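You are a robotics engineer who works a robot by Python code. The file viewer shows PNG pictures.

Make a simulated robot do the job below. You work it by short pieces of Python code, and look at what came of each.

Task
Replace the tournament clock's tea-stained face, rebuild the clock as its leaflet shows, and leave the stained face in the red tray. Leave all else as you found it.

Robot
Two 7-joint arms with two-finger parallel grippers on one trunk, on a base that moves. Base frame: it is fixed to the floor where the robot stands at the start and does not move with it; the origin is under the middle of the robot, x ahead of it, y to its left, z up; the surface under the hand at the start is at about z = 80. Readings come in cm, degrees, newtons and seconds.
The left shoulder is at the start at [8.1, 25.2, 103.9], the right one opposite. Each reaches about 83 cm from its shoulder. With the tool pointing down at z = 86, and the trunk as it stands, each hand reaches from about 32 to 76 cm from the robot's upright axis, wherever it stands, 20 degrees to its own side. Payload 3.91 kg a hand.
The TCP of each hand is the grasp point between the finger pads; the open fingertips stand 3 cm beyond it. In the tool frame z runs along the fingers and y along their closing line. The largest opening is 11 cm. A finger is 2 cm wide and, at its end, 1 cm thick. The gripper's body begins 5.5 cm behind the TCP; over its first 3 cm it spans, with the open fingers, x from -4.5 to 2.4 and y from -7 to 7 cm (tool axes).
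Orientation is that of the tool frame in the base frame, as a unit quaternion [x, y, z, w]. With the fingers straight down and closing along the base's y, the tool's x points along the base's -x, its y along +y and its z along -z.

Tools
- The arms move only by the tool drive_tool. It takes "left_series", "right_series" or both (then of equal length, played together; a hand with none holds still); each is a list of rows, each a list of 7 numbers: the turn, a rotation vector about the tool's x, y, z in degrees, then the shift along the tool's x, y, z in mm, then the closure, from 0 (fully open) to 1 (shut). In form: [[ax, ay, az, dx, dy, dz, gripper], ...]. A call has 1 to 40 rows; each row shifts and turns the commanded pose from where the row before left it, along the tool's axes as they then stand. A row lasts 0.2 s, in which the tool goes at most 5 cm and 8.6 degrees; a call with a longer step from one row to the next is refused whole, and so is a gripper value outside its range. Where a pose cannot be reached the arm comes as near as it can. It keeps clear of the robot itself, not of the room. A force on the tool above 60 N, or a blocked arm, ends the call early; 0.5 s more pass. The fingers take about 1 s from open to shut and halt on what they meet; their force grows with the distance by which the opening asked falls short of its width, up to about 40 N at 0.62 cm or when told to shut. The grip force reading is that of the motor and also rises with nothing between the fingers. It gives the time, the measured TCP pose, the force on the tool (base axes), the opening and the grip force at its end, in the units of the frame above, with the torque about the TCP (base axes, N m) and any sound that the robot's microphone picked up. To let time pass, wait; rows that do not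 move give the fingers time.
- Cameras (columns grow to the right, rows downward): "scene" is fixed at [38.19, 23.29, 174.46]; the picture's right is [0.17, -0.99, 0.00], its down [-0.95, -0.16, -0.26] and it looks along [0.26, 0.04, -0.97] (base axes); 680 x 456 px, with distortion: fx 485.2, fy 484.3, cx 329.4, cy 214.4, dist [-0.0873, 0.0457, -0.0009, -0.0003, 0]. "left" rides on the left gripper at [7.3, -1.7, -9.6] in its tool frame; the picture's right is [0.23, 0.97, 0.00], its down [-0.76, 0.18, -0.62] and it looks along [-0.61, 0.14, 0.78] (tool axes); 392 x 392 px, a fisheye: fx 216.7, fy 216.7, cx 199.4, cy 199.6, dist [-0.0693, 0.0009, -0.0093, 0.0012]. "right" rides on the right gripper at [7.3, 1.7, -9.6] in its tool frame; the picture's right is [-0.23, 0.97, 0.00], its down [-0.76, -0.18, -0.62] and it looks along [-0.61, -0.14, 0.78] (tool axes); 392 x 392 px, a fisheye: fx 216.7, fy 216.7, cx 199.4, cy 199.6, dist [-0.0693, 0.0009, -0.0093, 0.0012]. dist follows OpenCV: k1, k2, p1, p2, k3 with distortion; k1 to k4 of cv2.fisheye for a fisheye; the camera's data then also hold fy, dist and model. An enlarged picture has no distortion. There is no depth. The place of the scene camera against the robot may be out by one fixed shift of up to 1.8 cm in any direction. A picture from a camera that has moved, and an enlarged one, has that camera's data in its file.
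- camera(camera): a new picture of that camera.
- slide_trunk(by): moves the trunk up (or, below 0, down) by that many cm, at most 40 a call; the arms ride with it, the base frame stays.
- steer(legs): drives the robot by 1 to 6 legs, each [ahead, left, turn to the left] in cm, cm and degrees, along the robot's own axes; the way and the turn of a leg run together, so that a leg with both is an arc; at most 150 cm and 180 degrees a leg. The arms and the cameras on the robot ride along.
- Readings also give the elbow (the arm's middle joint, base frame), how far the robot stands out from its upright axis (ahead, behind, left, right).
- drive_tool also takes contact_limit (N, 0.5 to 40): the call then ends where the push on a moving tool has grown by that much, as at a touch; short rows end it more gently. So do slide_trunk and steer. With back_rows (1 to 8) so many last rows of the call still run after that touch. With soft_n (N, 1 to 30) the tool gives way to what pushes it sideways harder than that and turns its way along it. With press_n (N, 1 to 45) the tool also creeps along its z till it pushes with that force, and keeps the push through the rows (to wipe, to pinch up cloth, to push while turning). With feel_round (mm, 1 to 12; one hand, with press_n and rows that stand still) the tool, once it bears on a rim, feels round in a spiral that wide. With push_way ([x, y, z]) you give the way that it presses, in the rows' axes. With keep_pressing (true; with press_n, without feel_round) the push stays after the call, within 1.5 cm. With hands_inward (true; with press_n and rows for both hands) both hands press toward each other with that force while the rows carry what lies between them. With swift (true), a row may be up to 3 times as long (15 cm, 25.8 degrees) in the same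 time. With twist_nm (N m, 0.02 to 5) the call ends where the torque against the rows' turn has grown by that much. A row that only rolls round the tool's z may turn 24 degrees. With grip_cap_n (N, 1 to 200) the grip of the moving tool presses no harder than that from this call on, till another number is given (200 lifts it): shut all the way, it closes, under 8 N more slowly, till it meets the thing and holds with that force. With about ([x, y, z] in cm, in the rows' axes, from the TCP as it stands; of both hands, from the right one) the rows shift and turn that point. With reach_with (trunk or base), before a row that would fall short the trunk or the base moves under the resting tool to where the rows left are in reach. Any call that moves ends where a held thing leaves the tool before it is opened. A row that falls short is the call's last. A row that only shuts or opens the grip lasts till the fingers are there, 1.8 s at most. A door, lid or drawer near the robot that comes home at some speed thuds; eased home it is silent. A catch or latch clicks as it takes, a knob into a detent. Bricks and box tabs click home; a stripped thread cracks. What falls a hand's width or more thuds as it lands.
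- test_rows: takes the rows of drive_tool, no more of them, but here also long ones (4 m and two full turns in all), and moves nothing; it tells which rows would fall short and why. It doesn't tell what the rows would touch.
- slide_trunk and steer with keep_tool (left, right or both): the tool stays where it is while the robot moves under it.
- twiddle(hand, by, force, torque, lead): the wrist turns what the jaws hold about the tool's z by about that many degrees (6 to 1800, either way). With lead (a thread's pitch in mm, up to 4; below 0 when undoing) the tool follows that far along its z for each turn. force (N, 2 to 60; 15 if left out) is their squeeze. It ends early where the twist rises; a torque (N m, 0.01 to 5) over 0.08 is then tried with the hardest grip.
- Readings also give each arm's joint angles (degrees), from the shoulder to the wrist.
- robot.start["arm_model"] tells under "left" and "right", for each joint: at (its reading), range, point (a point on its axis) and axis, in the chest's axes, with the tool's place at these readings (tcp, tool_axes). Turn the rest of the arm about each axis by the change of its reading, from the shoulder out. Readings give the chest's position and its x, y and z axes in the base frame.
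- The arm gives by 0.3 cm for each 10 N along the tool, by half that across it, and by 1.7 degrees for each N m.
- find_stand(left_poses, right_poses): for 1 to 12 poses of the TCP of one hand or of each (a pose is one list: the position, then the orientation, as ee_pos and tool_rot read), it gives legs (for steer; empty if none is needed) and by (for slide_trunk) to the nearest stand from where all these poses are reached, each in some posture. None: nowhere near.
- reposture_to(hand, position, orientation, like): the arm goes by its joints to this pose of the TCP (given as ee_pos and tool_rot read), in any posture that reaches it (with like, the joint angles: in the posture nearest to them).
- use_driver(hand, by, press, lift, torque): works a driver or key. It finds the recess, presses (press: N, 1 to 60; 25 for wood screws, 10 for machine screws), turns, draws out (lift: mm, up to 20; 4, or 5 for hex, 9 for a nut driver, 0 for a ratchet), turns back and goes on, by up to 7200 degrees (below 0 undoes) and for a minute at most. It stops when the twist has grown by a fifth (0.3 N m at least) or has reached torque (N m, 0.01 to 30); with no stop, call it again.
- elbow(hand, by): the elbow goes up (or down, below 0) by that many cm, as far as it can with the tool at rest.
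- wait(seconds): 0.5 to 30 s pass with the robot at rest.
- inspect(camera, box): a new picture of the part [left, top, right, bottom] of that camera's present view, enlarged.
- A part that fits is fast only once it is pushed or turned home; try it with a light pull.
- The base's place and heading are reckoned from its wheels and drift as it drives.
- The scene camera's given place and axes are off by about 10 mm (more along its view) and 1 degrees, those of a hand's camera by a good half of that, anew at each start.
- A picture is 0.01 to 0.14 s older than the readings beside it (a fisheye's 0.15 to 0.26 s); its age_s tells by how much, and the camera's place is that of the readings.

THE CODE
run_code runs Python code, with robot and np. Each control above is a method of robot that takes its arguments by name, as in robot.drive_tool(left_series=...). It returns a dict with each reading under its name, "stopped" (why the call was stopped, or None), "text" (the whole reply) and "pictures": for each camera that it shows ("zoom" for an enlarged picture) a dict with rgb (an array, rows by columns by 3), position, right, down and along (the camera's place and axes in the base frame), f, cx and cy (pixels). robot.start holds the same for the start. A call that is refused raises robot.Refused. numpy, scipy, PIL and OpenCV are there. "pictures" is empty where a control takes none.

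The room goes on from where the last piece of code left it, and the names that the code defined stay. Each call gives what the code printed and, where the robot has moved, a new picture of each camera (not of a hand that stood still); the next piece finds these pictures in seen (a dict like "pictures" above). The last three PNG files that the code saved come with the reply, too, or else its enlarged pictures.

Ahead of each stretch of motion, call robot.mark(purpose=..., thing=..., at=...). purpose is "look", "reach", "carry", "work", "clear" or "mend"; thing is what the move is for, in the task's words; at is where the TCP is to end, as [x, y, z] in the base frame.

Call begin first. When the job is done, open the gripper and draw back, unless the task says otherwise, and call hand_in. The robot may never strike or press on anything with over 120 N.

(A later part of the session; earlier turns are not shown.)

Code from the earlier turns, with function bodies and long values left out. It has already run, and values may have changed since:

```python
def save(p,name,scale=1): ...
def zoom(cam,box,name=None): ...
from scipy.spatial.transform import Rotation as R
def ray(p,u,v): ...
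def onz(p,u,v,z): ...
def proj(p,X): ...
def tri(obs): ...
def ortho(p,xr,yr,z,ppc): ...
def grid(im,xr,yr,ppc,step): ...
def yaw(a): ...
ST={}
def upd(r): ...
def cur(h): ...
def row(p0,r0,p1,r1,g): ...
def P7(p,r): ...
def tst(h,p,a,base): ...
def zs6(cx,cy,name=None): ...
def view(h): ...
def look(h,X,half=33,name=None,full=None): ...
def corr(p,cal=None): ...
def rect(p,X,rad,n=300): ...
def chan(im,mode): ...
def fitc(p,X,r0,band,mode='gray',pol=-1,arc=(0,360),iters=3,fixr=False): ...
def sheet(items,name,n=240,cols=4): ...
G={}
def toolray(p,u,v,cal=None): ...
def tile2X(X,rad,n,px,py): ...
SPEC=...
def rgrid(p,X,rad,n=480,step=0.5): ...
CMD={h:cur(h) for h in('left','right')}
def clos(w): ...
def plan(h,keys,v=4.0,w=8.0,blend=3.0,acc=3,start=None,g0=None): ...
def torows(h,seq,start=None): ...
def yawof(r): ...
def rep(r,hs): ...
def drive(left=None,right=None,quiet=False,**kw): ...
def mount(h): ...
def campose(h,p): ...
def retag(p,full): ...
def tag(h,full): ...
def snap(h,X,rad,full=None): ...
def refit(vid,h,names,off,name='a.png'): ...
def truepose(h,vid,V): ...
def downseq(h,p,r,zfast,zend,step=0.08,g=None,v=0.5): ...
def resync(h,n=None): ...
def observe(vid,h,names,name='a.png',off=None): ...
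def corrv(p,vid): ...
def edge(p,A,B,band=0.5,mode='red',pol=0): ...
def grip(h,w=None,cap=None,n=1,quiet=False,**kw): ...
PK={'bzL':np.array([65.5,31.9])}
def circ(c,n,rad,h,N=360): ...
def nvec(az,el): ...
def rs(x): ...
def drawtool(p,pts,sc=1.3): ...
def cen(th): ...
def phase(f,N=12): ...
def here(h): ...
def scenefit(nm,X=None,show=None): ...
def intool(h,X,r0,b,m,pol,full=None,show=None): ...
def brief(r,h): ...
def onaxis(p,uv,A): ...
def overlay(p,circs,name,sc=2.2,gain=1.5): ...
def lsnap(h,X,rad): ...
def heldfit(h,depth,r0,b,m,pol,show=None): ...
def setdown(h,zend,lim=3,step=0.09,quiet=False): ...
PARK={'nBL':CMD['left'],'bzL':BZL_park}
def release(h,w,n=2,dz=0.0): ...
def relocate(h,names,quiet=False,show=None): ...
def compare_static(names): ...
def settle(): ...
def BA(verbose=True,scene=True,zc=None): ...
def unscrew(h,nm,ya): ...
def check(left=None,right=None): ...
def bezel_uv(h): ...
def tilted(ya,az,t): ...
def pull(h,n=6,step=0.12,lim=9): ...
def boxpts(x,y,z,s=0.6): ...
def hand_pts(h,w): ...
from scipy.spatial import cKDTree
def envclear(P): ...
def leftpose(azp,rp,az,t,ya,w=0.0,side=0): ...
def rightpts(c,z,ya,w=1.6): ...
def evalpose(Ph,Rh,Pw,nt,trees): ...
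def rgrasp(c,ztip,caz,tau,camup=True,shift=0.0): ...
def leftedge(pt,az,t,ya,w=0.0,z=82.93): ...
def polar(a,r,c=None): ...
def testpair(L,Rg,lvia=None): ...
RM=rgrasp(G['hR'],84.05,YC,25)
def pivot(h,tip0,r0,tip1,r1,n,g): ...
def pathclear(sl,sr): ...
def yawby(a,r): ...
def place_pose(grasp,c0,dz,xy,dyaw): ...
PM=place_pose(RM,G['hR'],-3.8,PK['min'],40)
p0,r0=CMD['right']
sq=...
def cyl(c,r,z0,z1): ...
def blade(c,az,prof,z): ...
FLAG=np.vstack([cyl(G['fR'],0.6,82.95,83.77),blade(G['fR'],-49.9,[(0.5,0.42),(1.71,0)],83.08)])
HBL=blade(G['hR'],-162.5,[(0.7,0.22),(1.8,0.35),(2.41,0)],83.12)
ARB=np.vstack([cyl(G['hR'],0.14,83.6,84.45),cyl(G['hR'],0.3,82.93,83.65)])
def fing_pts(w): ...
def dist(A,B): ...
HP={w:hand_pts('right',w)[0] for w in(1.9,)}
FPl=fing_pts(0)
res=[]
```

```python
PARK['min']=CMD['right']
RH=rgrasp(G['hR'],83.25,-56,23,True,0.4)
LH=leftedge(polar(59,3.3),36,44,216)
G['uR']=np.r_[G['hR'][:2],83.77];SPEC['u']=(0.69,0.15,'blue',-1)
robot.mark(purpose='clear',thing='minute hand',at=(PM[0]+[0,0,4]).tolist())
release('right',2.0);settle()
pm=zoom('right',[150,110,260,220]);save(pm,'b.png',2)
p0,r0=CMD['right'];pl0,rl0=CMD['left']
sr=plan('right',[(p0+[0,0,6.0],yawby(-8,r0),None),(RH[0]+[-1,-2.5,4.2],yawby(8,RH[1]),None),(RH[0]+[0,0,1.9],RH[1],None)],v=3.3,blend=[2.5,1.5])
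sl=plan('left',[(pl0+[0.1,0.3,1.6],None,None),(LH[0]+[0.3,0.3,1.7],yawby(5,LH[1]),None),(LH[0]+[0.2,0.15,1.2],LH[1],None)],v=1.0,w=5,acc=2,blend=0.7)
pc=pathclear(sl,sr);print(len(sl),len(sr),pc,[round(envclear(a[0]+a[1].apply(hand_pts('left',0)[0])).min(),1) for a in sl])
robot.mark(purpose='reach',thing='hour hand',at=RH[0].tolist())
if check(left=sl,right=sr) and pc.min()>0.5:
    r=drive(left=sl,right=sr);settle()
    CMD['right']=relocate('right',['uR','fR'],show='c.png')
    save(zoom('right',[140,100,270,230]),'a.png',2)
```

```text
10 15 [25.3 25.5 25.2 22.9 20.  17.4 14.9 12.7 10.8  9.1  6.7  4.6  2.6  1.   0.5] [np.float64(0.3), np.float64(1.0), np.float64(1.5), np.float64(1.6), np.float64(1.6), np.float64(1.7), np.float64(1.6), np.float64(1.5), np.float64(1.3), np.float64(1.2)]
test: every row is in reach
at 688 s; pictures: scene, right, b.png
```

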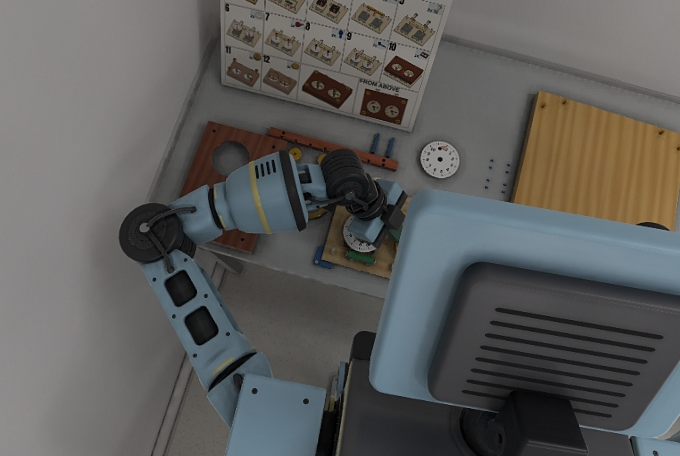

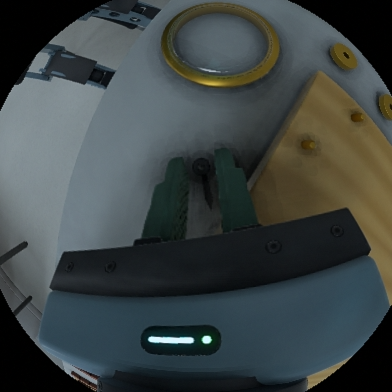

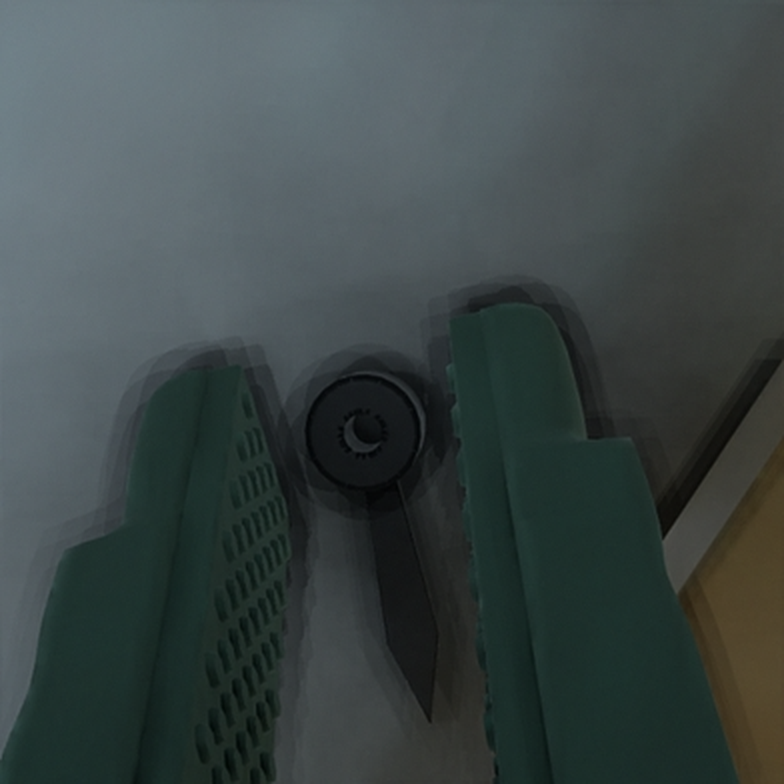

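```python
sl=plan('left',[(pl0+[0.2,0.5,1.6],None,None),(LH[0]+[0.9,0.9,1.7],yawby(5,LH[1]),None),(LH[0]+[1.0,0.75,1.3],LH[1],None)],v=1.0,w=5,acc=2,blend=0.7)
pc=pathclear(sl,sr);print(pc)
if check(left=sl,right=sr) and pc.min()>0.9:
    r=drive(left=sl,right=sr);settle()
    CMD['right']=relocate('right',['uR','fR'],show='c.png')
    save(zoom('right',[140,100,270,230]),'a.png',2)
```

```text
[25.3 25.6 25.6 23.4 20.7 18.1 15.7 13.6 11.7 10.   7.5  5.4  3.4  1.9  1.5]
test: every row is in reach
left pos [62.23 13.01 87.05] yaw/tilt [-134.19   34.38  -29.91] meas-cmd [-0.08 -0.24 -0.03] [-0.04  0.37  0.28] F [0.6, 0.3, 0.0] T [-0.01, -0.03, 0.0] w 0.0 gf 31.3 elb [53.37, 45.15, 98.61]
right pos [57.61  8.25 87.98] yaw/tilt [-143.41  -18.53   13.38] meas-cmd [-0.23 -0.17 -0.09] [-0.09  0.28  0.41] F [0.7, 1.3, -0.4] T [-0.02, 0.0, 0.02] w 1.99 gf 0.0 elb [58.67, -25.84, 100.99]
t 691.8 stopped: None out [61.8, 31.5, 50.2, 34.2] ["left joints allow a turn about the tool's z of: [270.0, -110.0]", "right joints allow a turn about the tool's z of: [110.0, -250.0]"]
reloc right [57.73  8.36 87.92] [-143.3   -18.49   13.44] corr [ 0.   -0.   -0.1   0.12  0.18  0.02] res 0.4 [('uR', 0.7), ('fR', 0.6)]
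at 692 s; pictures: scene, right, left, c.png, a.png
```

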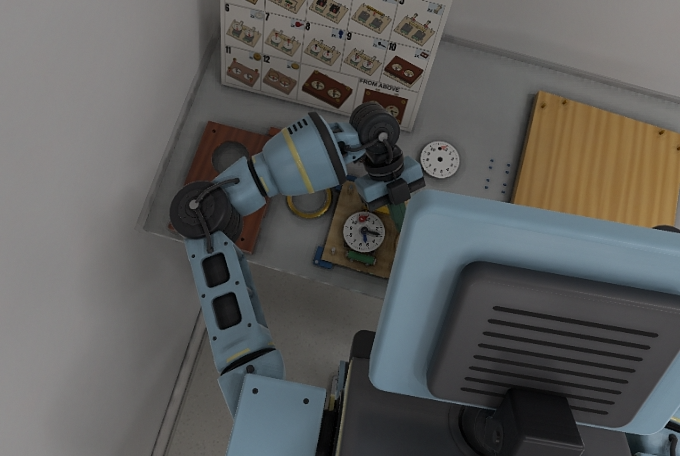

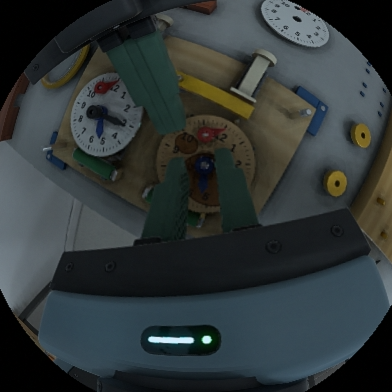

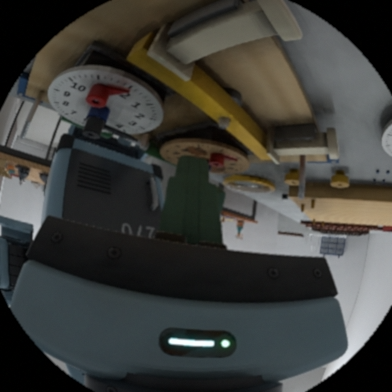

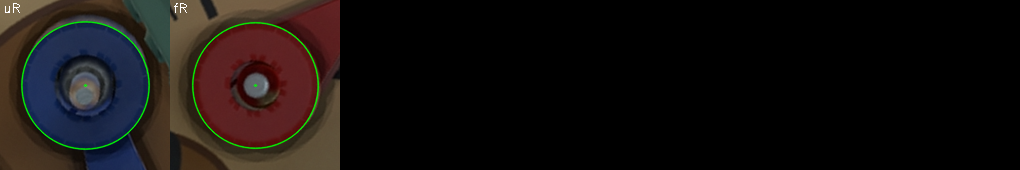

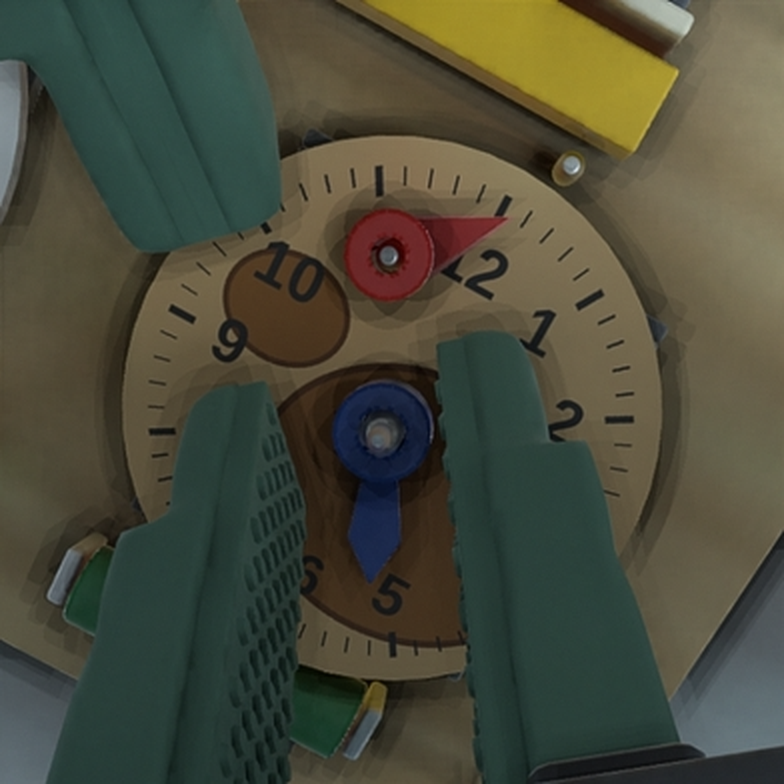

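```python
sq=plan('right',[(RH[0]+[0,0,0.9],RH[1],None),(RH[0]+[0,0,0.25],RH[1],None)],v=0.7,acc=0,blend=0.3)
drive(right=sq,quiet=True)
r=setdown('right',RH[0][2]-0.2,lim=2.2,step=0.075);print(RH[0])
here('left')
sl=plan('left',[(LH[0]+[0.1,0.1,0.8],LH[1],None),(LH[0]+[0,0,0.35],LH[1],None)],v=0.6,acc=0,blend=0.4)
r=drive(left=sl,right=[(CMD['right'][0],CMD['right'][1],1.0)],contact_limit=5)
if not r['stopped']:
    robot.mark(purpose='work',thing='stained face (hold it down)',at=LH[0].tolist())
    r=setdown('left',LH[0][2]-0.4,lim=2.2,step=0.07);print(LH[0])
save(zoom('right',[140,100,270,230]),'a.png',2)
```

```text
right pos [57.87  8.42 86.15] yaw/tilt [-143.65  -19.12   13.53] meas-cmd [ 0.03 -0.    0.18] [ 0.14 -0.23  0.06] F [-0.2, -0.6, 0.5] T [-0.01, -0.01, 0.01] w 1.99 gf 0.1 elb [58.47, -25.32, 100.02]
t 695.4 stopped: stopped in row 7 (right hand): the force on the tool changed by as much as was asked; the commanded pose now lies on the row's line, as far along as the tool got out [61.8, 31.5, 50.2, 34.1] ["right joints allow a turn about the tool's z of: [110.0, -260.0]", "stopped in row 7 (right hand): the force on the tool changed by as much as was asked; the commanded pose now lies on the row's line, as far along as the tool got"]
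touch at [57.79  8.44 86.1 ]
[57.84  8.42 86.17]
left pos [61.27 12.59 86.07] yaw/tilt [-134.41   33.93  -29.74] meas-cmd [-0.04  0.09 -0.06] [ 0.01 -0.1   0.35] F [0.2, 0.4, 0.3] T [-0.01, 0.0, 0.01] w 0.0 gf 30.7 elb [53.27, 44.65, 97.85]
right pos [57.89  8.41 86.15] yaw/tilt [-144.06  -19.09   13.32] meas-cmd [ 0.05 -0.01  0.05] [ 0.06 -0.12 -0.31] F [0.5, 0.0, 0.4] T [0.03, -0.02, 0.02] w 1.27 gf 23.3 elb [58.47, -25.32, 100.02]
t 696.5 stopped: None out [60.8, 31.5, 50.2, 34.0] ["left joints allow a turn about the tool's z of: [280.0, -110.0]", "right joints allow a turn about the tool's z of: [110.0, -260.0]"]
left pos [61.4  12.5  85.86] yaw/tilt [-134.41   33.93  -29.74] meas-cmd [ 0.09 -0.    0.48] [ 0.01 -0.1   0.35] F [-0.4, 0.5, 0.9] T [0.01, 0.04, 0.0] w 0.0 gf 31.3 elb [53.4, 44.83, 98.11]
t 698.2 stopped: stopped in row 6 (left hand): the force on the tool changed by as much as was asked; the commanded pose now lies on the row's line, as far along as the tool got out [60.8, 31.5, 50.2, 34.0] ["left joints allow a turn about the tool's z of: [270.0, -110.0]", "stopped in row 6 (left hand): the force on the tool changed by as much as was asked; the commanded pose now lies on the row's line, as far along as the tool got"]
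touch at [61.37 12.62 85.81]
[61.31 12.5  85.78]
at 698 s; pictures: scene, right, left, a.png
```

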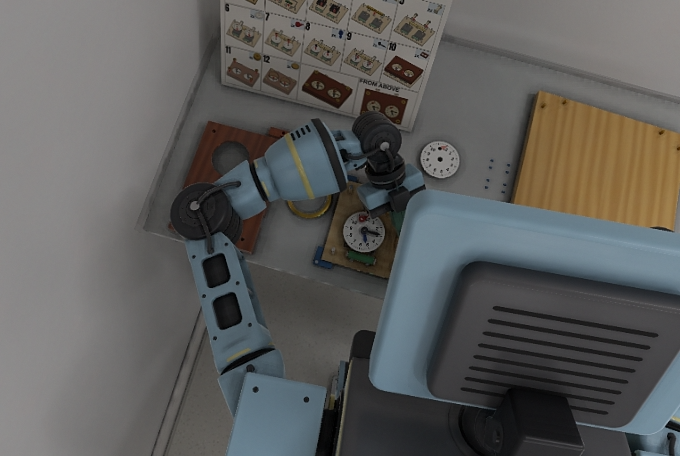

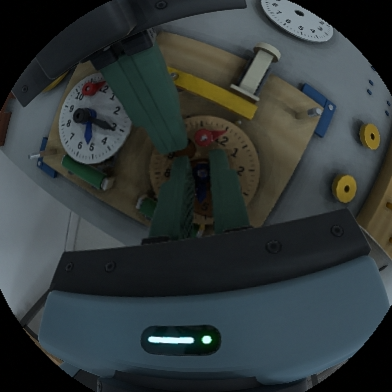

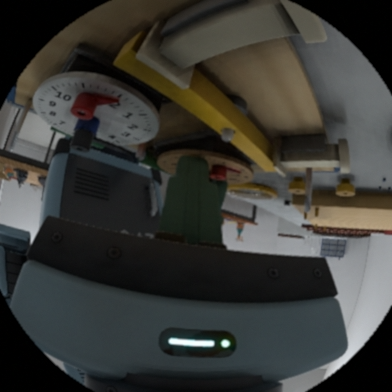

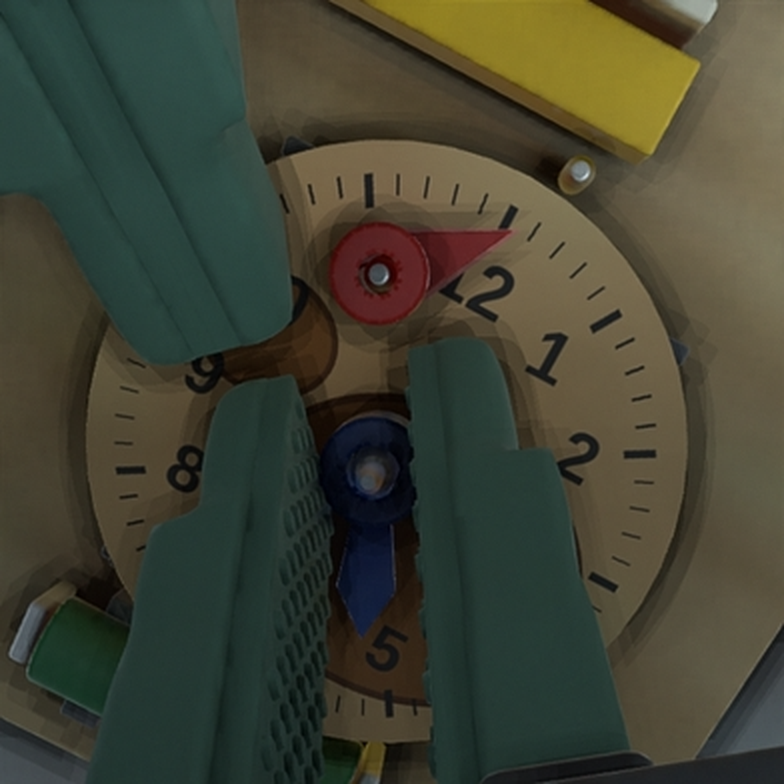

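```python
robot.mark(purpose='work',thing='hour hand',at=(RH[0]+[0,0,2]).tolist())
p0,r0=CMD['right'];RHa=(p0.copy(),r0)
zs_=[0.2,0.4,0.6,0.8,1.05,1.35,1.7,2.0]
r=drive(right=[(p0+[0,0,z],r0,1.0) for z in zs_],contact_limit=14)
upd(robot.wait(seconds=0.5));print(ST['right_mean force'],ST['left_mean force'],ST['right_gripper_width'])
save(zoom('right',[140,100,270,230]),'a.png',2);save(zoom('left',[150,110,260,220]),'b.png',2)
```

```text
right pos [57.83  8.52 88.12] yaw/tilt [-144.06  -19.09   13.32] meas-cmd [-0.01  0.1   0.02] [ 0.06 -0.12 -0.31] F [-0.6, 0.2, -0.3] T [0.0, -0.03, -0.01] w 1.27 gf 23.2 elb [58.6, -25.32, 100.91]
t 700.1 stopped: None out [60.8, 31.5, 50.2, 33.9] ["right joints allow a turn about the tool's z of: [110.0, -250.0]", 'heard: pop']
[0.29, 0.13, 0.23] [-0.22, 0.26, 0.41] 1.27
at 701 s; pictures: scene, right, a.png, b.png
```

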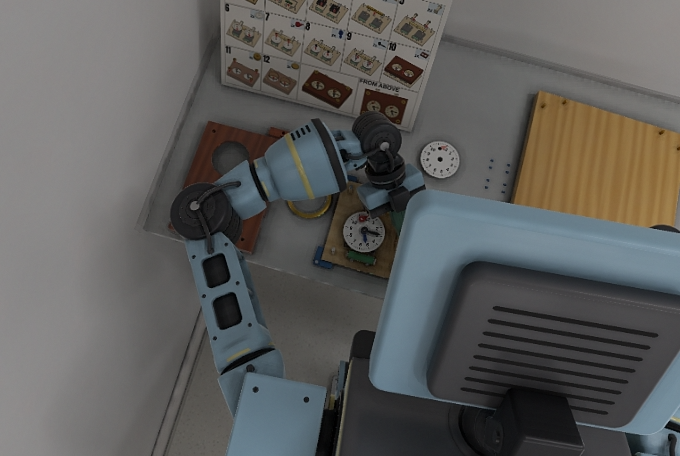

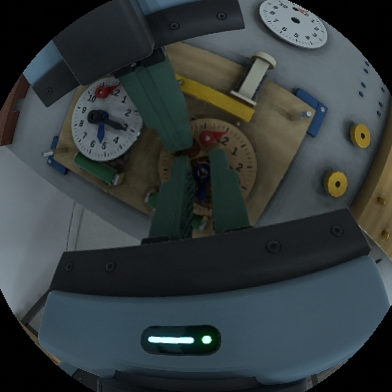

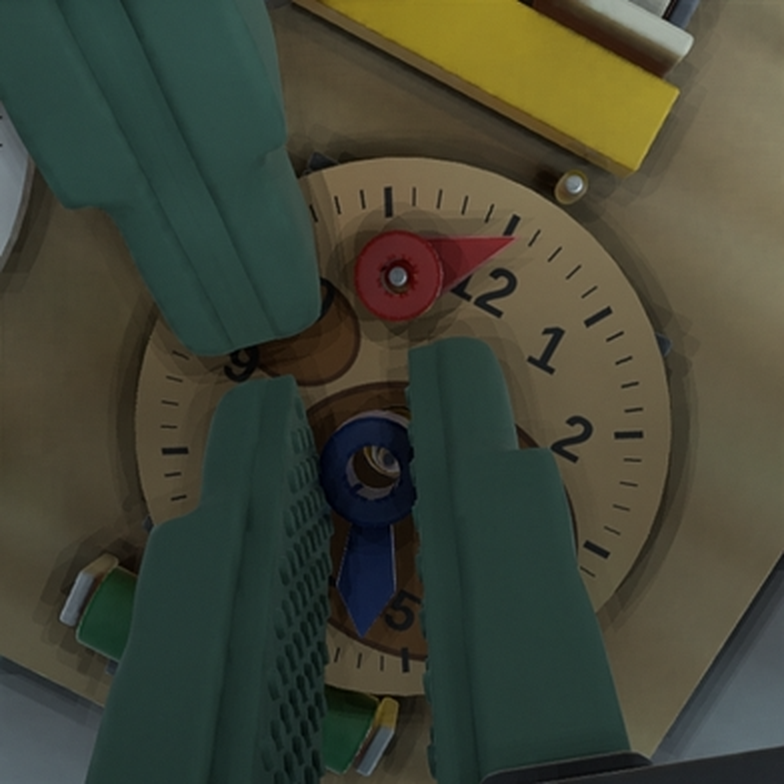

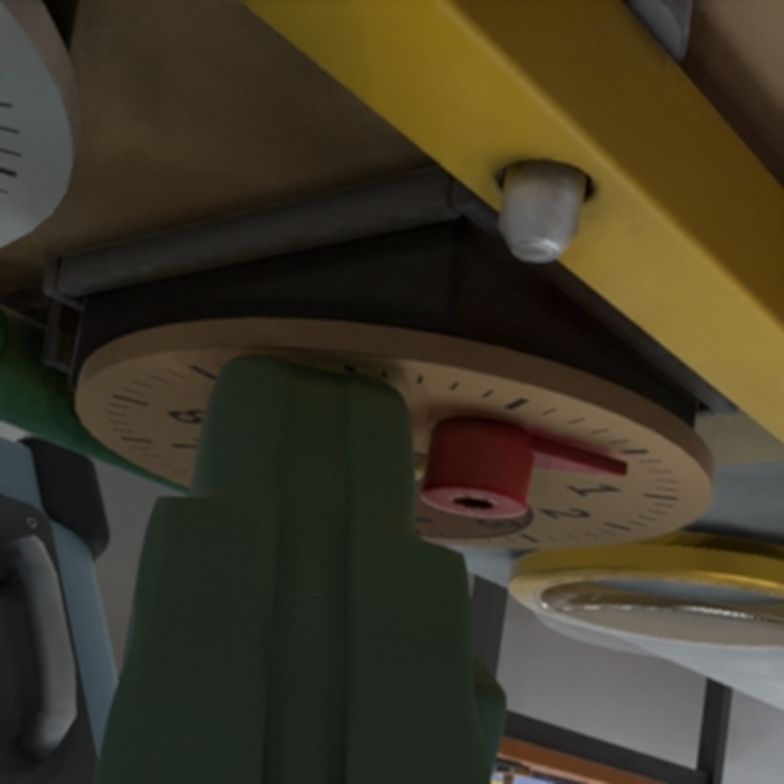

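```python
PK['hour']=np.array([57.4,-2.0]);PHr=place_pose(RHa,G['hR'],-2.95,PK['hour'],45)
p0,r0=CMD['right']
sq=plan('right',[(p0+[-0.3,-1.6,1.6],None,None),(np.r_[PHr[0][:2],89.0],yawby(-4,PHr[1]),None),(PHr[0]+[0,0,0.7],PHr[1],None)],v=2.5,w=7,blend=[1,1.5])
print(pathclear([(*CMD['left'],1.0)],sq),[round(float(envclear(a[0]+a[1].apply(hand_pts('right',1.3)[0])).min()),1) for a in sq])
if check(right=sq):
    robot.mark(purpose='carry',thing='hour hand',at=PHr[0].tolist())
    r=drive(right=sq)
    if not r['stopped']: r=setdown('right',PHr[0][2]-0.4,lim=2.5,step=0.08)
print(PHr[0]);save(zoom('right',[140,100,270,230]),'a.png',2)
```

```text
[1.5 2.5 3.7 4.6 5.8 7.2 8.7 9.5 8.9 7.7 7.2 7.1] [0.5, 1.5, 2.4, 3.4, 3.3, 3.4, 4.3, 4.1, 2.5, 0.6, -0.6, -1.0]
test: every row is in reach
right pos [57.08 -2.83 83.88] yaw/tilt [-100.13   -4.44   22.64] meas-cmd [-0.17 -0.04  0.03] [ 0.02 -0.16 -0.05] F [-0.8, -0.5, -0.5] T [-0.01, -0.02, -0.02] w 1.27 gf 23.1 elb [53.29, -40.49, 97.35]
t 703.3 stopped: None out [60.8, 31.5, 50.2, 49.2] ["right joints allow a turn about the tool's z of: [170.0, -190.0]"]
right pos [57.31 -2.73 83.26] yaw/tilt [-100.26   -4.63   22.62] meas-cmd [0.06 0.06 0.51] [ 0.01 -0.28 -0.24] F [0.9, -0.5, 0.2] T [0.0, -0.03, 0.0] w 1.27 gf 23.1 elb [53.02, -40.63, 96.96]
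t 706.2 stopped: stopped in row 12 (right hand): the force on the tool changed by as much as was asked; the commanded pose now lies on the row's line, as far along as the tool got out [60.8, 31.5, 50.2, 49.2] ["right joints allow a turn about the tool's z of: [170.0, -190.0]", "stopped in row 12 (right hand): the force on the tool changed by as much as was asked; the commanded pose now lies on the row's line, as far along as the tool got"]
touch at [57.29 -2.77 83.19]
[57.25 -2.79 83.15]
at 706 s; pictures: scene, right, a.png
```

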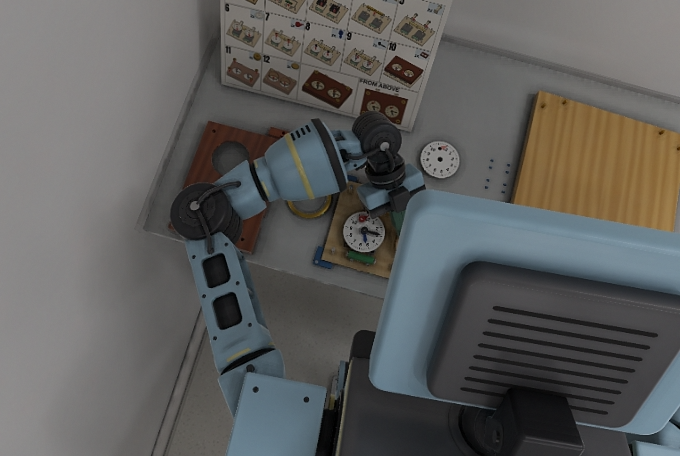

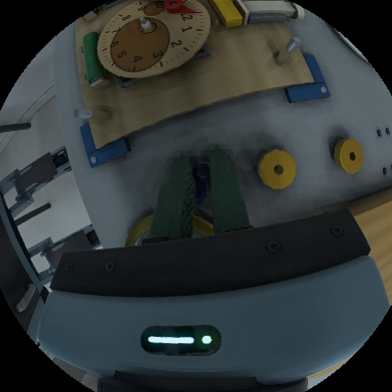

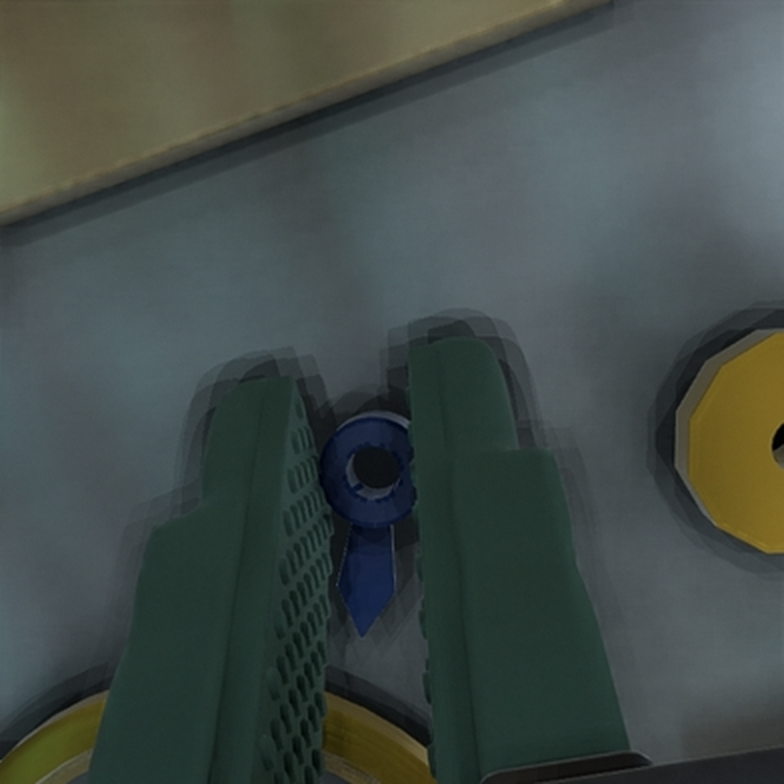

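```python
PARK['hour']=CMD['right']
robot.mark(purpose='clear',thing='hour hand',at=(PHr[0]+[0,0,4]).tolist())
release('right',2.0);settle()
P=relocate('right',['sFR'])
pa=lsnap('right',np.r_[G['hR'][:2],83.6],1.5)
h=G['hR'];overlay(pa,[([*h[:2],84.45],.12,(0,255,0)),([*h[:2],83.65],.25,(255,0,0)),([*h[:2],82.93],.52,(0,255,255))],'a.png',sc=2.2)
PTR=blade(G['fR'],-49.9,[(0.5,0.42),(1.71,0)],83.08)
res=[]
for caz in(25,40,50,58,66):
  for tau in(15,23):
    for sh in(0,0.25,0.45):
      zt=82.97+(1-sh)*np.sin(np.radians(tau));camup=True
      g=rgrasp(G['fR'],zt,caz,tau,camup,sh);FR=g[0]+g[1].apply(fing_pts(1.75));BR=g[0]+g[1].apply(HP[1.9]);BR=BR[BR[:,2]>87]
      FRs=np.vstack([FR,FR+[0,0,.8],FR+[0,0,1.6]])
      TF,TB=cKDTree(FRs),cKDTree(np.vstack([BR,BR+[0,0,1.8]]));own=(round(dist(FR,PTR),2),round(dist(FRs,ARB),2))
      for azp in(105,125):
        for az in(85,100,115):
          for t in(38,44):
            Ph,Rh,Pw,nt=leftedge(polar(azp,3.0),az,t,az+180);FL=Ph+Rh.apply(FPl)
            far=Pw[Pw[:,2]>86]
            a,b,c=TF.query(FL)[0].min(),TB.query(far)[0].min(),dist(FL,ARB);e=envclear(Pw[np.linalg.norm(Pw-Ph,axis=1)>4]).min()
            res.append((round(min(a*4,b,c*10,e*1.3,own[0]*15,own[1]*12),2),caz,tau,sh,round(zt,2),own,azp,az,t,round(a,2),round(b,1),round(c,2),round(e,1)))
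for x in sorted(res,reverse=True)[:16]: print(*x)
```

```text
reloc right [57.3  -2.87 83.17] [-100.24   -4.52   22.57] corr [-0.   -0.    0.06  0.03 -0.07  0.05] res 0.0 [('sFR', 0.24)]
2.9 58 23 0 83.36 (0.33, 0.26) 125 115 44 1.58 2.9 1.38 3.4
2.69 58 23 0 83.36 (0.33, 0.26) 105 115 44 1.21 2.7 1.38 3.4
2.52 25 23 0 83.36 (0.35, 0.21) 125 115 44 0.82 3.7 1.38 3.4
2.52 25 23 0 83.36 (0.35, 0.21) 105 115 44 0.82 3.7 1.38 3.4
2.48 25 23 0 83.36 (0.35, 0.21) 125 115 38 0.76 2.5 1.19 4.1
2.48 25 23 0 83.36 (0.35, 0.21) 105 115 38 0.76 2.5 1.2 4.1
2.43 25 23 0.25 83.26 (0.34, 0.21) 125 115 44 0.61 3.6 1.38 3.4
2.42 25 23 0.25 83.26 (0.34, 0.21) 105 115 44 0.61 3.5 1.38 3.4
2.39 66 23 0 83.36 (0.2, 0.5) 125 115 44 1.73 2.4 1.38 3.4
2.21 25 23 0.25 83.26 (0.34, 0.21) 125 115 38 0.55 2.3 1.19 4.1
2.21 25 23 0.25 83.26 (0.34, 0.21) 105 115 38 0.55 2.3 1.2 4.1
2.17 66 23 0.25 83.26 (0.22, 0.28) 125 115 44 1.52 2.2 1.38 3.4
1.77 66 23 0 83.36 (0.2, 0.5) 105 115 44 1.04 1.8 1.38 3.4
1.77 25 23 0.45 83.18 (0.34, 0.21) 125 115 44 0.44 3.4 1.38 3.4
1.77 25 23 0.45 83.18 (0.34, 0.21) 105 115 44 0.44 3.4 1.38 3.4
1.76 25 23 0 83.36 (0.35, 0.21) 105 85 44 0.54 2.0 1.24 1.4
at 708 s; pictures: scene, right, a.png
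```

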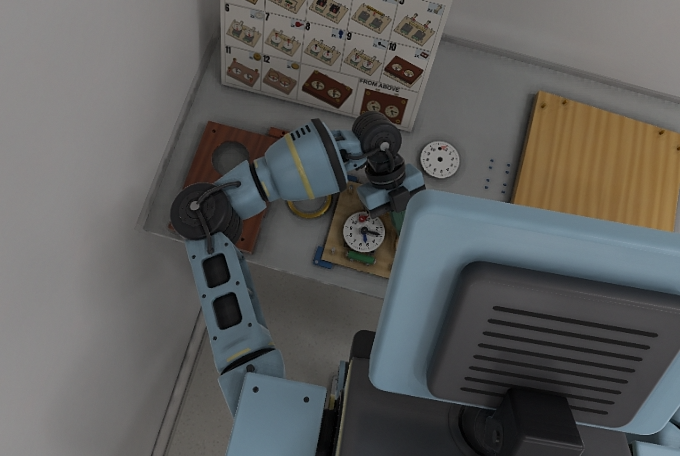

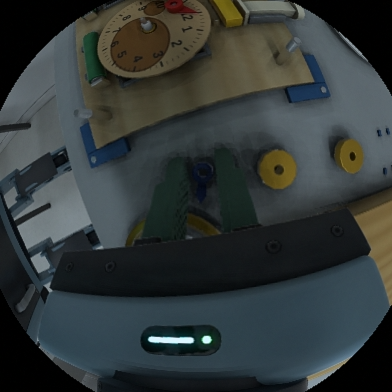

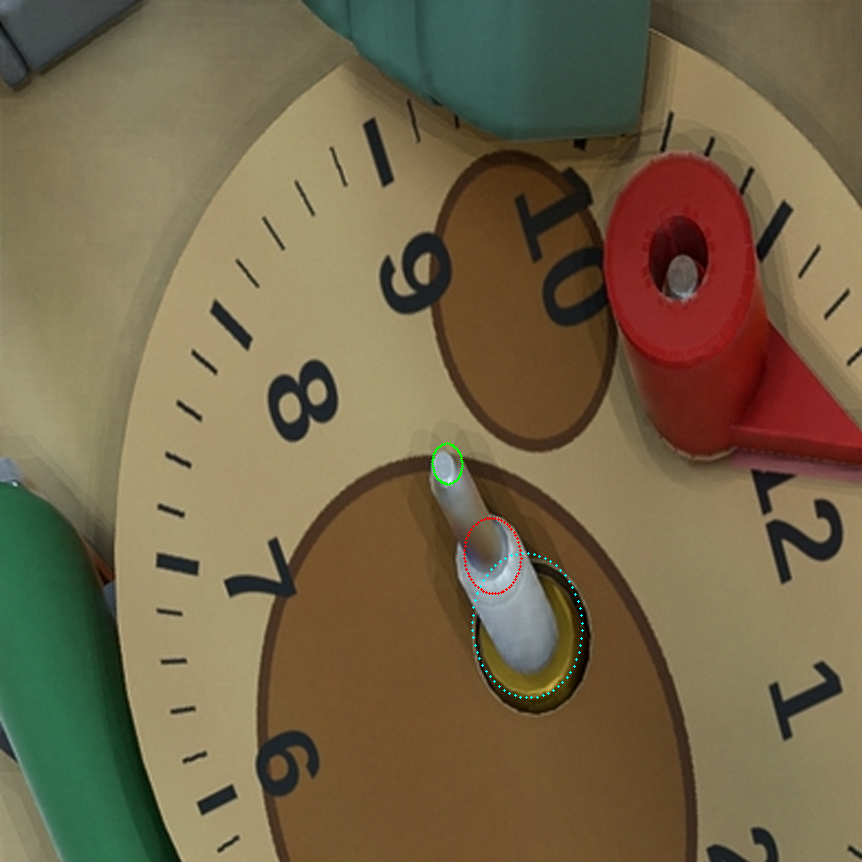

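```python
here('left');here('right')
res=[]
for caz in(8,16,25,34):
  for tau in(23,28):
    for sh in(0.3,0.45):
      zt=82.97+(1-sh)*np.sin(np.radians(tau));camup=True
      g=rgrasp(G['fR'],zt,caz,tau,camup,sh);FR=g[0]+g[1].apply(fing_pts(1.7));BR=g[0]+g[1].apply(HP[1.9]);BR=BR[BR[:,2]>87]
      FRs=np.vstack([FR,FR+[0,0,.8],FR+[0,0,1.6]])
      TF,TB=cKDTree(FRs),cKDTree(np.vstack([BR,BR+[0,0,1.8]]));own=(round(dist(FR,PTR),2),round(dist(FRs,ARB),2))
      for azp in(112,128):
        for az in(85,95,105):
          for t in(36,41):
            Ph,Rh,Pw,nt=leftedge(polar(azp,3.3),az,t,az+180);FL=Ph+Rh.apply(FPl)
            far=Pw[Pw[:,2]>86]
            a,b,c=TF.query(FL)[0].min(),TB.query(far)[0].min(),dist(FL,ARB);e=envclear(Pw[np.linalg.norm(Pw-Ph,axis=1)>4]).min()
            res.append((round(min(a*4,b,c*10,e*1.3,own[0]*15,own[1]*12),2),caz,tau,sh,round(zt,2),own,azp,az,t,round(a,2),round(b,1),round(c,2),round(e,1)))
for x in sorted(res,reverse=True)[:16]: print(*x)
for az in(85,95,105):
    Ph,Rh,_,_=leftedge(polar(120,3.3),az,40,az+180);pl0,rl0=CMD['left']
    print(az,robot.test_rows(left_series=[row(pl0,rl0,pl0+[0,0,2],rl0,1),row(pl0+[0,0,2],rl0,Ph,Rh,1)])['text'][:250])
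```

```text
2.88 25 28 0.45 83.23 (0.32, 0.24) 128 105 41 0.8 3.4 1.39 3.3
2.88 25 28 0.3 83.3 (0.32, 0.24) 128 105 41 0.88 3.5 1.39 3.3
2.88 16 28 0.3 83.3 (0.23, 0.24) 128 105 41 0.86 3.8 1.39 3.3
2.77 16 28 0.3 83.3 (0.23, 0.24) 128 105 36 0.82 2.8 1.24 4.1
2.76 16 28 0.45 83.23 (0.24, 0.23) 128 105 41 0.83 3.7 1.39 3.3
2.66 16 28 0.45 83.23 (0.24, 0.23) 128 105 36 0.8 2.7 1.24 4.1
2.61 16 23 0.3 83.24 (0.23, 0.23) 128 105 41 0.86 2.6 1.39 3.3
2.51 16 23 0.45 83.18 (0.24, 0.24) 128 105 41 0.82 2.5 1.39 3.3
2.43 25 28 0.3 83.3 (0.32, 0.24) 112 105 36 0.61 2.6 1.43 2.3
2.38 25 28 0.3 83.3 (0.32, 0.24) 128 105 36 0.78 2.4 1.24 4.1
2.27 25 28 0.45 83.23 (0.32, 0.24) 128 105 36 0.7 2.3 1.24 4.1
2.27 25 23 0.3 83.24 (0.31, 0.23) 128 105 41 0.84 2.3 1.39 3.3
2.25 8 28 0.45 83.23 (0.15, 0.19) 128 105 41 0.96 3.3 1.39 3.3
2.25 8 28 0.45 83.23 (0.15, 0.19) 128 105 36 0.95 2.7 1.24 4.1
2.17 25 23 0.45 83.18 (0.32, 0.23) 128 105 41 0.76 2.2 1.39 3.3
2.16 34 28 0.45 83.23 (0.39, 0.18) 128 105 41 0.92 3.1 1.39 3.3
85 every row is in reach
95 every row is in reach
105 every row is in reach
at 708 s; pictures: scene
```

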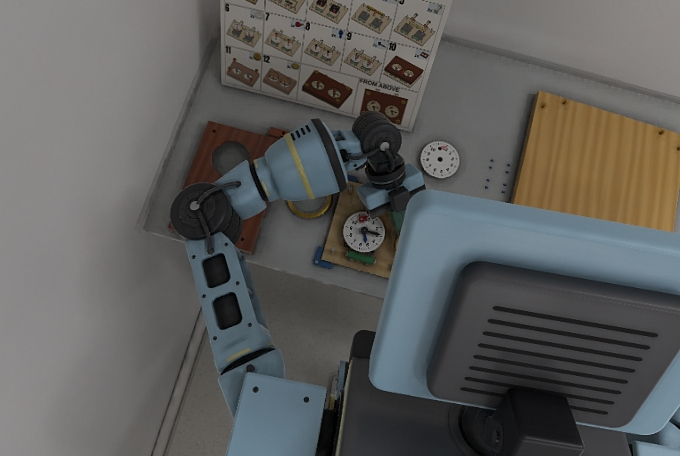

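```python
RF=rgrasp(G['fR'],83.24,22,26,True,0.4)
LH=leftedge(polar(121,3.2),105,41,285)
Lm=leftedge(polar(90,4.0),70,42,250)
p0,r0=CMD['right'];pl0,rl0=CMD['left']
sr=plan('right',[(p0+[0,0,6.3],yawby(10,r0),None),(RF[0]+[0.2,-1.5,3.6],yawby(-4,RF[1]),None),(RF[0]+[0,0,2.0],RF[1],clos(1.7))],v=2.0,blend=[2.5,1.2])
sl=plan('left',[(pl0+[0.3,0.3,1.8],None,None),(Lm[0]+[0,0,2.2],Lm[1],None),(LH[0]+[-0.25,0.9,1.4],LH[1],None)],v=1.2,w=8,acc=2,blend=[0.8,2])
pc=pathclear(sl,sr);print(len(sl),len(sr),pc,[round(float(envclear(a[0]+a[1].apply(hand_pts('left',0)[0])).min()),1) for a in sl])
robot.mark(purpose='reach',thing='flag',at=RF[0].tolist())
if check(left=sl,right=sr) and pc.min()>0.9:
    r=drive(left=sl,right=sr);settle()
    CMD['right']=relocate('right',['fR'],show='c.png')
    save(zoom('right',[140,100,270,230]),'a.png',2)
```

```text
12 13 [ 7.1  7.3  8.2  9.5 10.   8.9  7.3  5.8  4.5  3.3  2.2  1.5  1.3] [0.3, 1.1, 1.9, 2.0, 2.0, 2.0, 2.0, 1.9, 1.7, 1.6, 1.4, 1.4]
test: every row is in reach
left pos [56.31 13.74 87.25] yaw/tilt [-78.7   -9.68 -40.12] meas-cmd [ 0.01  0.05 -0.  ] [-0.08 -0.02 -0.16] F [0.1, 0.2, -0.7] T [0.02, 0.01, 0.02] w 0.0 gf 31.5 elb [41.6, 43.56, 79.03]
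right pos [61.09  8.71 88.25] yaw/tilt [-70.02   9.75  24.43] meas-cmd [-0.02 -0.11  0.14] [0.1  0.26 0.15] F [-0.2, 0.2, 1.6] T [0.04, 0.02, -0.02] w 1.78 gf 0.0 elb [57.99, -28.69, 98.9]
t 712.1 stopped: None out [52.4, 31.5, 48.9, 36.5] ["left joints allow a turn about the tool's z of: [350.0, 0.0]", "right joints allow a turn about the tool's z of: [200.0, -140.0]"]
reloc right [61.22  8.86 88.25] [-70.01   9.72  24.38] corr [ 0.   -0.   -0.01  0.03  0.16  0.  ] res 0.1 [('fR', 0.61)]
at 713 s; pictures: scene, right, left, c.png, a.png
```

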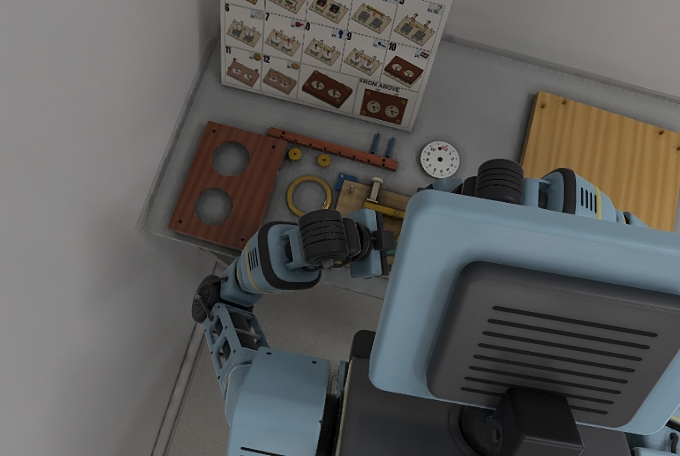

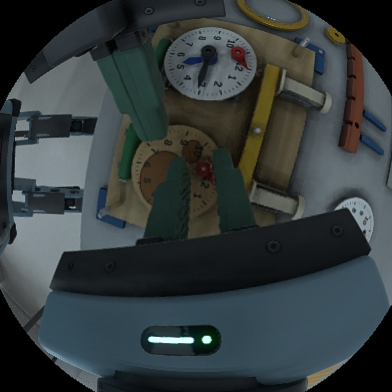

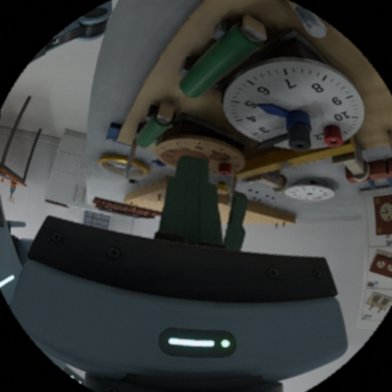

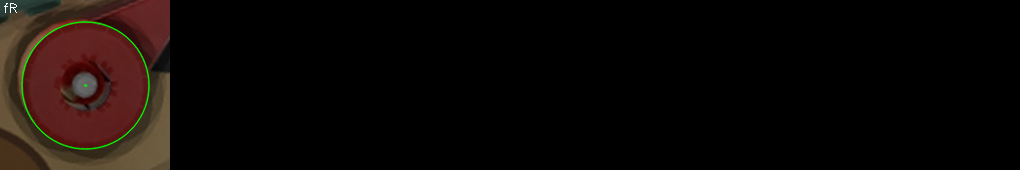

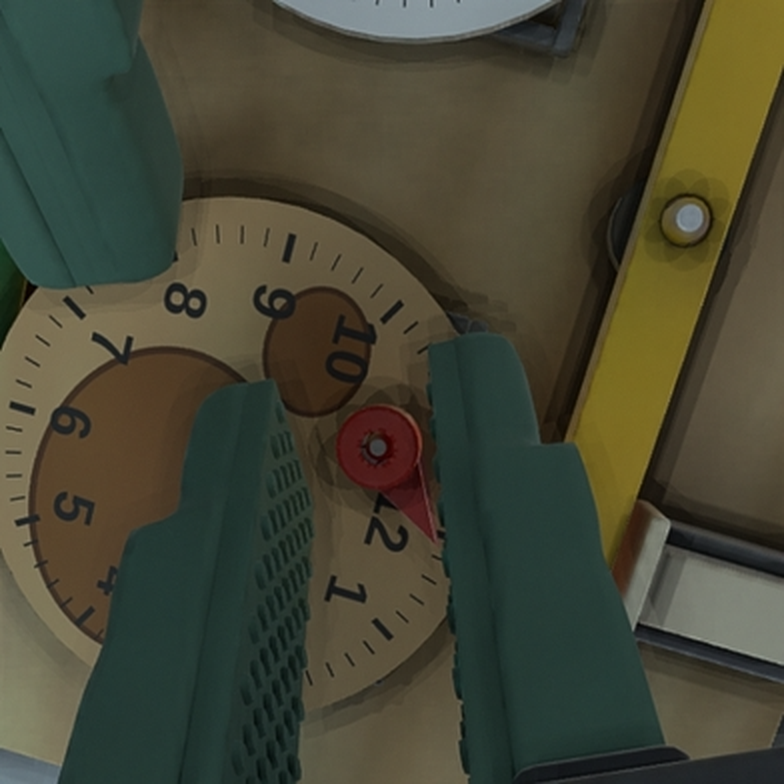

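```python
sq=plan('right',[(RF[0]+[0,0,1.5],RF[1],None),(RF[0]+[0,0,0.25],RF[1],None)],v=0.35,acc=0,blend=0.3)
r=drive(right=sq,contact_limit=2.8)
if not r['stopped']:
    r=setdown('right',RF[0][2]-0.2,lim=2.2,step=0.075);print(RF[0])
    here('left')
    sl=plan('left',[(LH[0]+[0,0.1,0.8],LH[1],None),(LH[0]+[0,0,0.35],LH[1],None)],v=0.6,acc=0,blend=0.4)
    r=drive(left=sl,right=[(CMD['right'][0],CMD['right'][1],1.0)],contact_limit=5)
    if not r['stopped']:
        robot.mark(purpose='work',thing='stained face (hold it down)',at=LH[0].tolist())
        r=setdown('left',LH[0][2]-0.4,lim=2.2,step=0.07);print(LH[0])
save(zoom('right',[140,100,270,230]),'a.png',2)
```

```text
right pos [61.04  8.68 86.3 ] yaw/tilt [-70.25   9.29  24.45] meas-cmd [-0.07 -0.14 -0.06] [ 0.08 -0.07 -0.25] F [0.2, -0.4, 0.1] T [-0.02, 0.0, -0.02] w 1.78 gf 0.1 elb [58.1, -28.7, 97.79]
t 714.4 stopped: None out [52.1, 31.5, 48.9, 36.7] ["right joints allow a turn about the tool's z of: [200.0, -140.0]"]
right pos [61.01  8.66 86.09] yaw/tilt [-70.2    9.38  24.49] meas-cmd [-0.1  -0.16  0.18] [ 0.13  0.   -0.17] F [0.3, 0.5, 0.4] T [-0.01, -0.01, 0.02] w 1.78 gf 0.0 elb [57.93, -28.7, 97.57]
t 715.9 stopped: stopped in row 5 (right hand): the force on the tool changed by as much as was asked; the commanded pose now lies on the row's line, as far along as the tool got out [52.1, 31.5, 48.9, 36.7] ["right joints allow a turn about the tool's z of: [200.0, -140.0]", "stopped in row 5 (right hand): the force on the tool changed by as much as was asked; the commanded pose now lies on the row's line, as far along as the tool got"]
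touch at [61.07  8.59 86.07]
[61.11  8.82 86.11]
left pos [56.66 12.59 86.32] yaw/tilt [-78.59  -9.82 -40.18] meas-cmd [ 0.11 -0.2   0.12] [-0.15 -0.04  0.01] F [0.1, 0.7, -1.3] T [-0.01, -0.01, -0.01] w 0.0 gf 31.0 elb [41.02, 42.74, 78.67]
right pos [61.05  8.77 86.18] yaw/tilt [-70.2    9.38  24.49] meas-cmd [-0.06 -0.05  0.11] [ 0.13  0.   -0.17] F [-0.1, -0.9, -0.1] T [-0.02, 0.01, -0.02] w 1.03 gf 21.0 elb [57.89, -28.73, 97.76]
t 716.9 stopped: None out [52.1, 31.5, 48.3, 36.6] ["left joints allow a turn about the tool's z of: [350.0, -10.0]", "right joints allow a turn about the tool's z of: [200.0, -140.0]"]
left pos [56.54 12.69 86.09] yaw/tilt [-78.7   -9.68 -40.12] meas-cmd [-0.01 -0.1   0.64] [-0.08 -0.02 -0.16] F [-0.1, -0.8, 1.1] T [0.01, -0.01, 0.0] w 0.0 gf 31.1 elb [40.66, 43.23, 78.57]
t 719.0 stopped: stopped in row 8 (left hand): the force on the tool changed by as much as was asked; the commanded pose now lies on the row's line, as far along as the tool got out [52.1, 31.5, 48.4, 36.6] ["left joints allow a turn about the tool's z of: [350.0, -10.0]", "stopped in row 8 (left hand): the force on the tool changed by as much as was asked; the commanded pose now lies on the row's line, as far along as the tool got"]
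touch at [56.55 12.72 86.02]
[56.55 12.79 85.85]
at 719 s; pictures: scene, right, left, a.png
```

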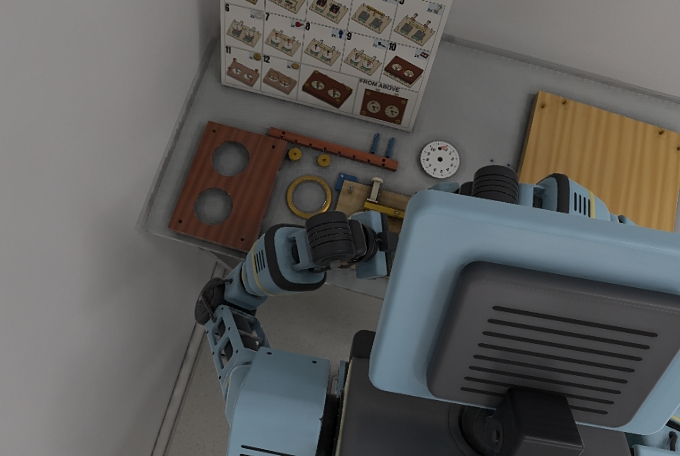

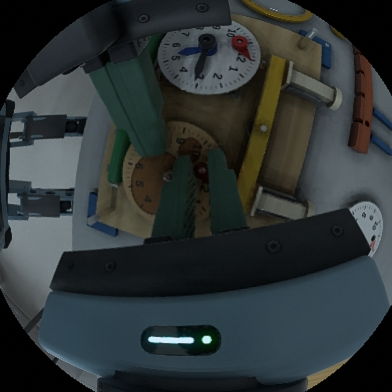

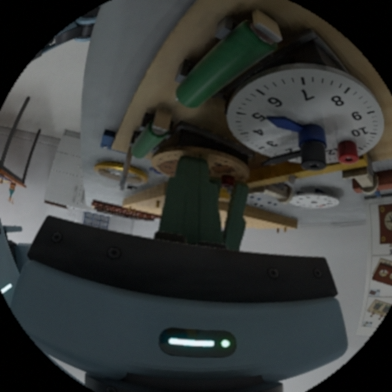

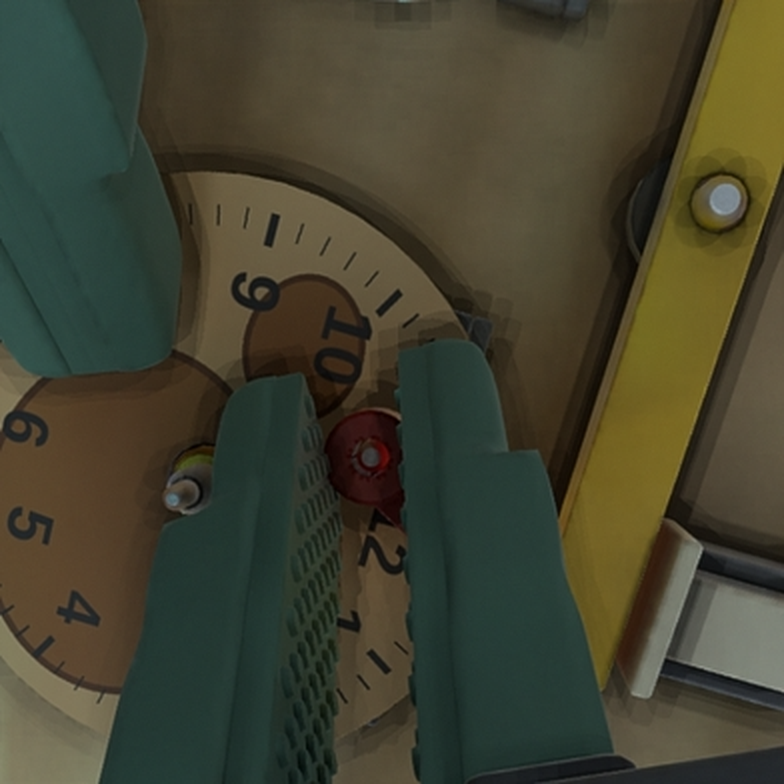

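```python
robot.mark(purpose='work',thing='flag',at=(RF[0]+[0,0,1.3]).tolist())
p0,r0=CMD['right'];RFa=(p0.copy(),r0)
r=drive(right=[(p0+[0,0,z],r0,1.0) for z in [0.15,0.3,0.45,0.6,0.8,1.0,1.2]],contact_limit=12)
upd(robot.wait(seconds=0.5));print(ST['right_mean force'],ST['left_mean force'],ST['right_gripper_width'])
save(zoom('right',[120,100,270,250]),'a.png',2);save(zoom('left',[140,110,260,220]),'b.png',2)
```

```text
right pos [60.95  8.69 87.28] yaw/tilt [-70.2    9.38  24.49] meas-cmd [-0.16 -0.13  0.01] [ 0.13  0.   -0.17] F [-0.4, -1.1, -1.0] T [0.02, -0.01, 0.01] w 1.03 gf 21.4 elb [58.02, -28.52, 98.22]
t 720.7 stopped: None out [52.1, 31.5, 48.3, 36.6] ["right joints allow a turn about the tool's z of: [200.0, -140.0]", 'heard: pop']
[0.27, 0.05, 0.19] [0.05, -0.6, -0.2] 1.03
at 721 s; pictures: scene, right, a.png, b.png
```

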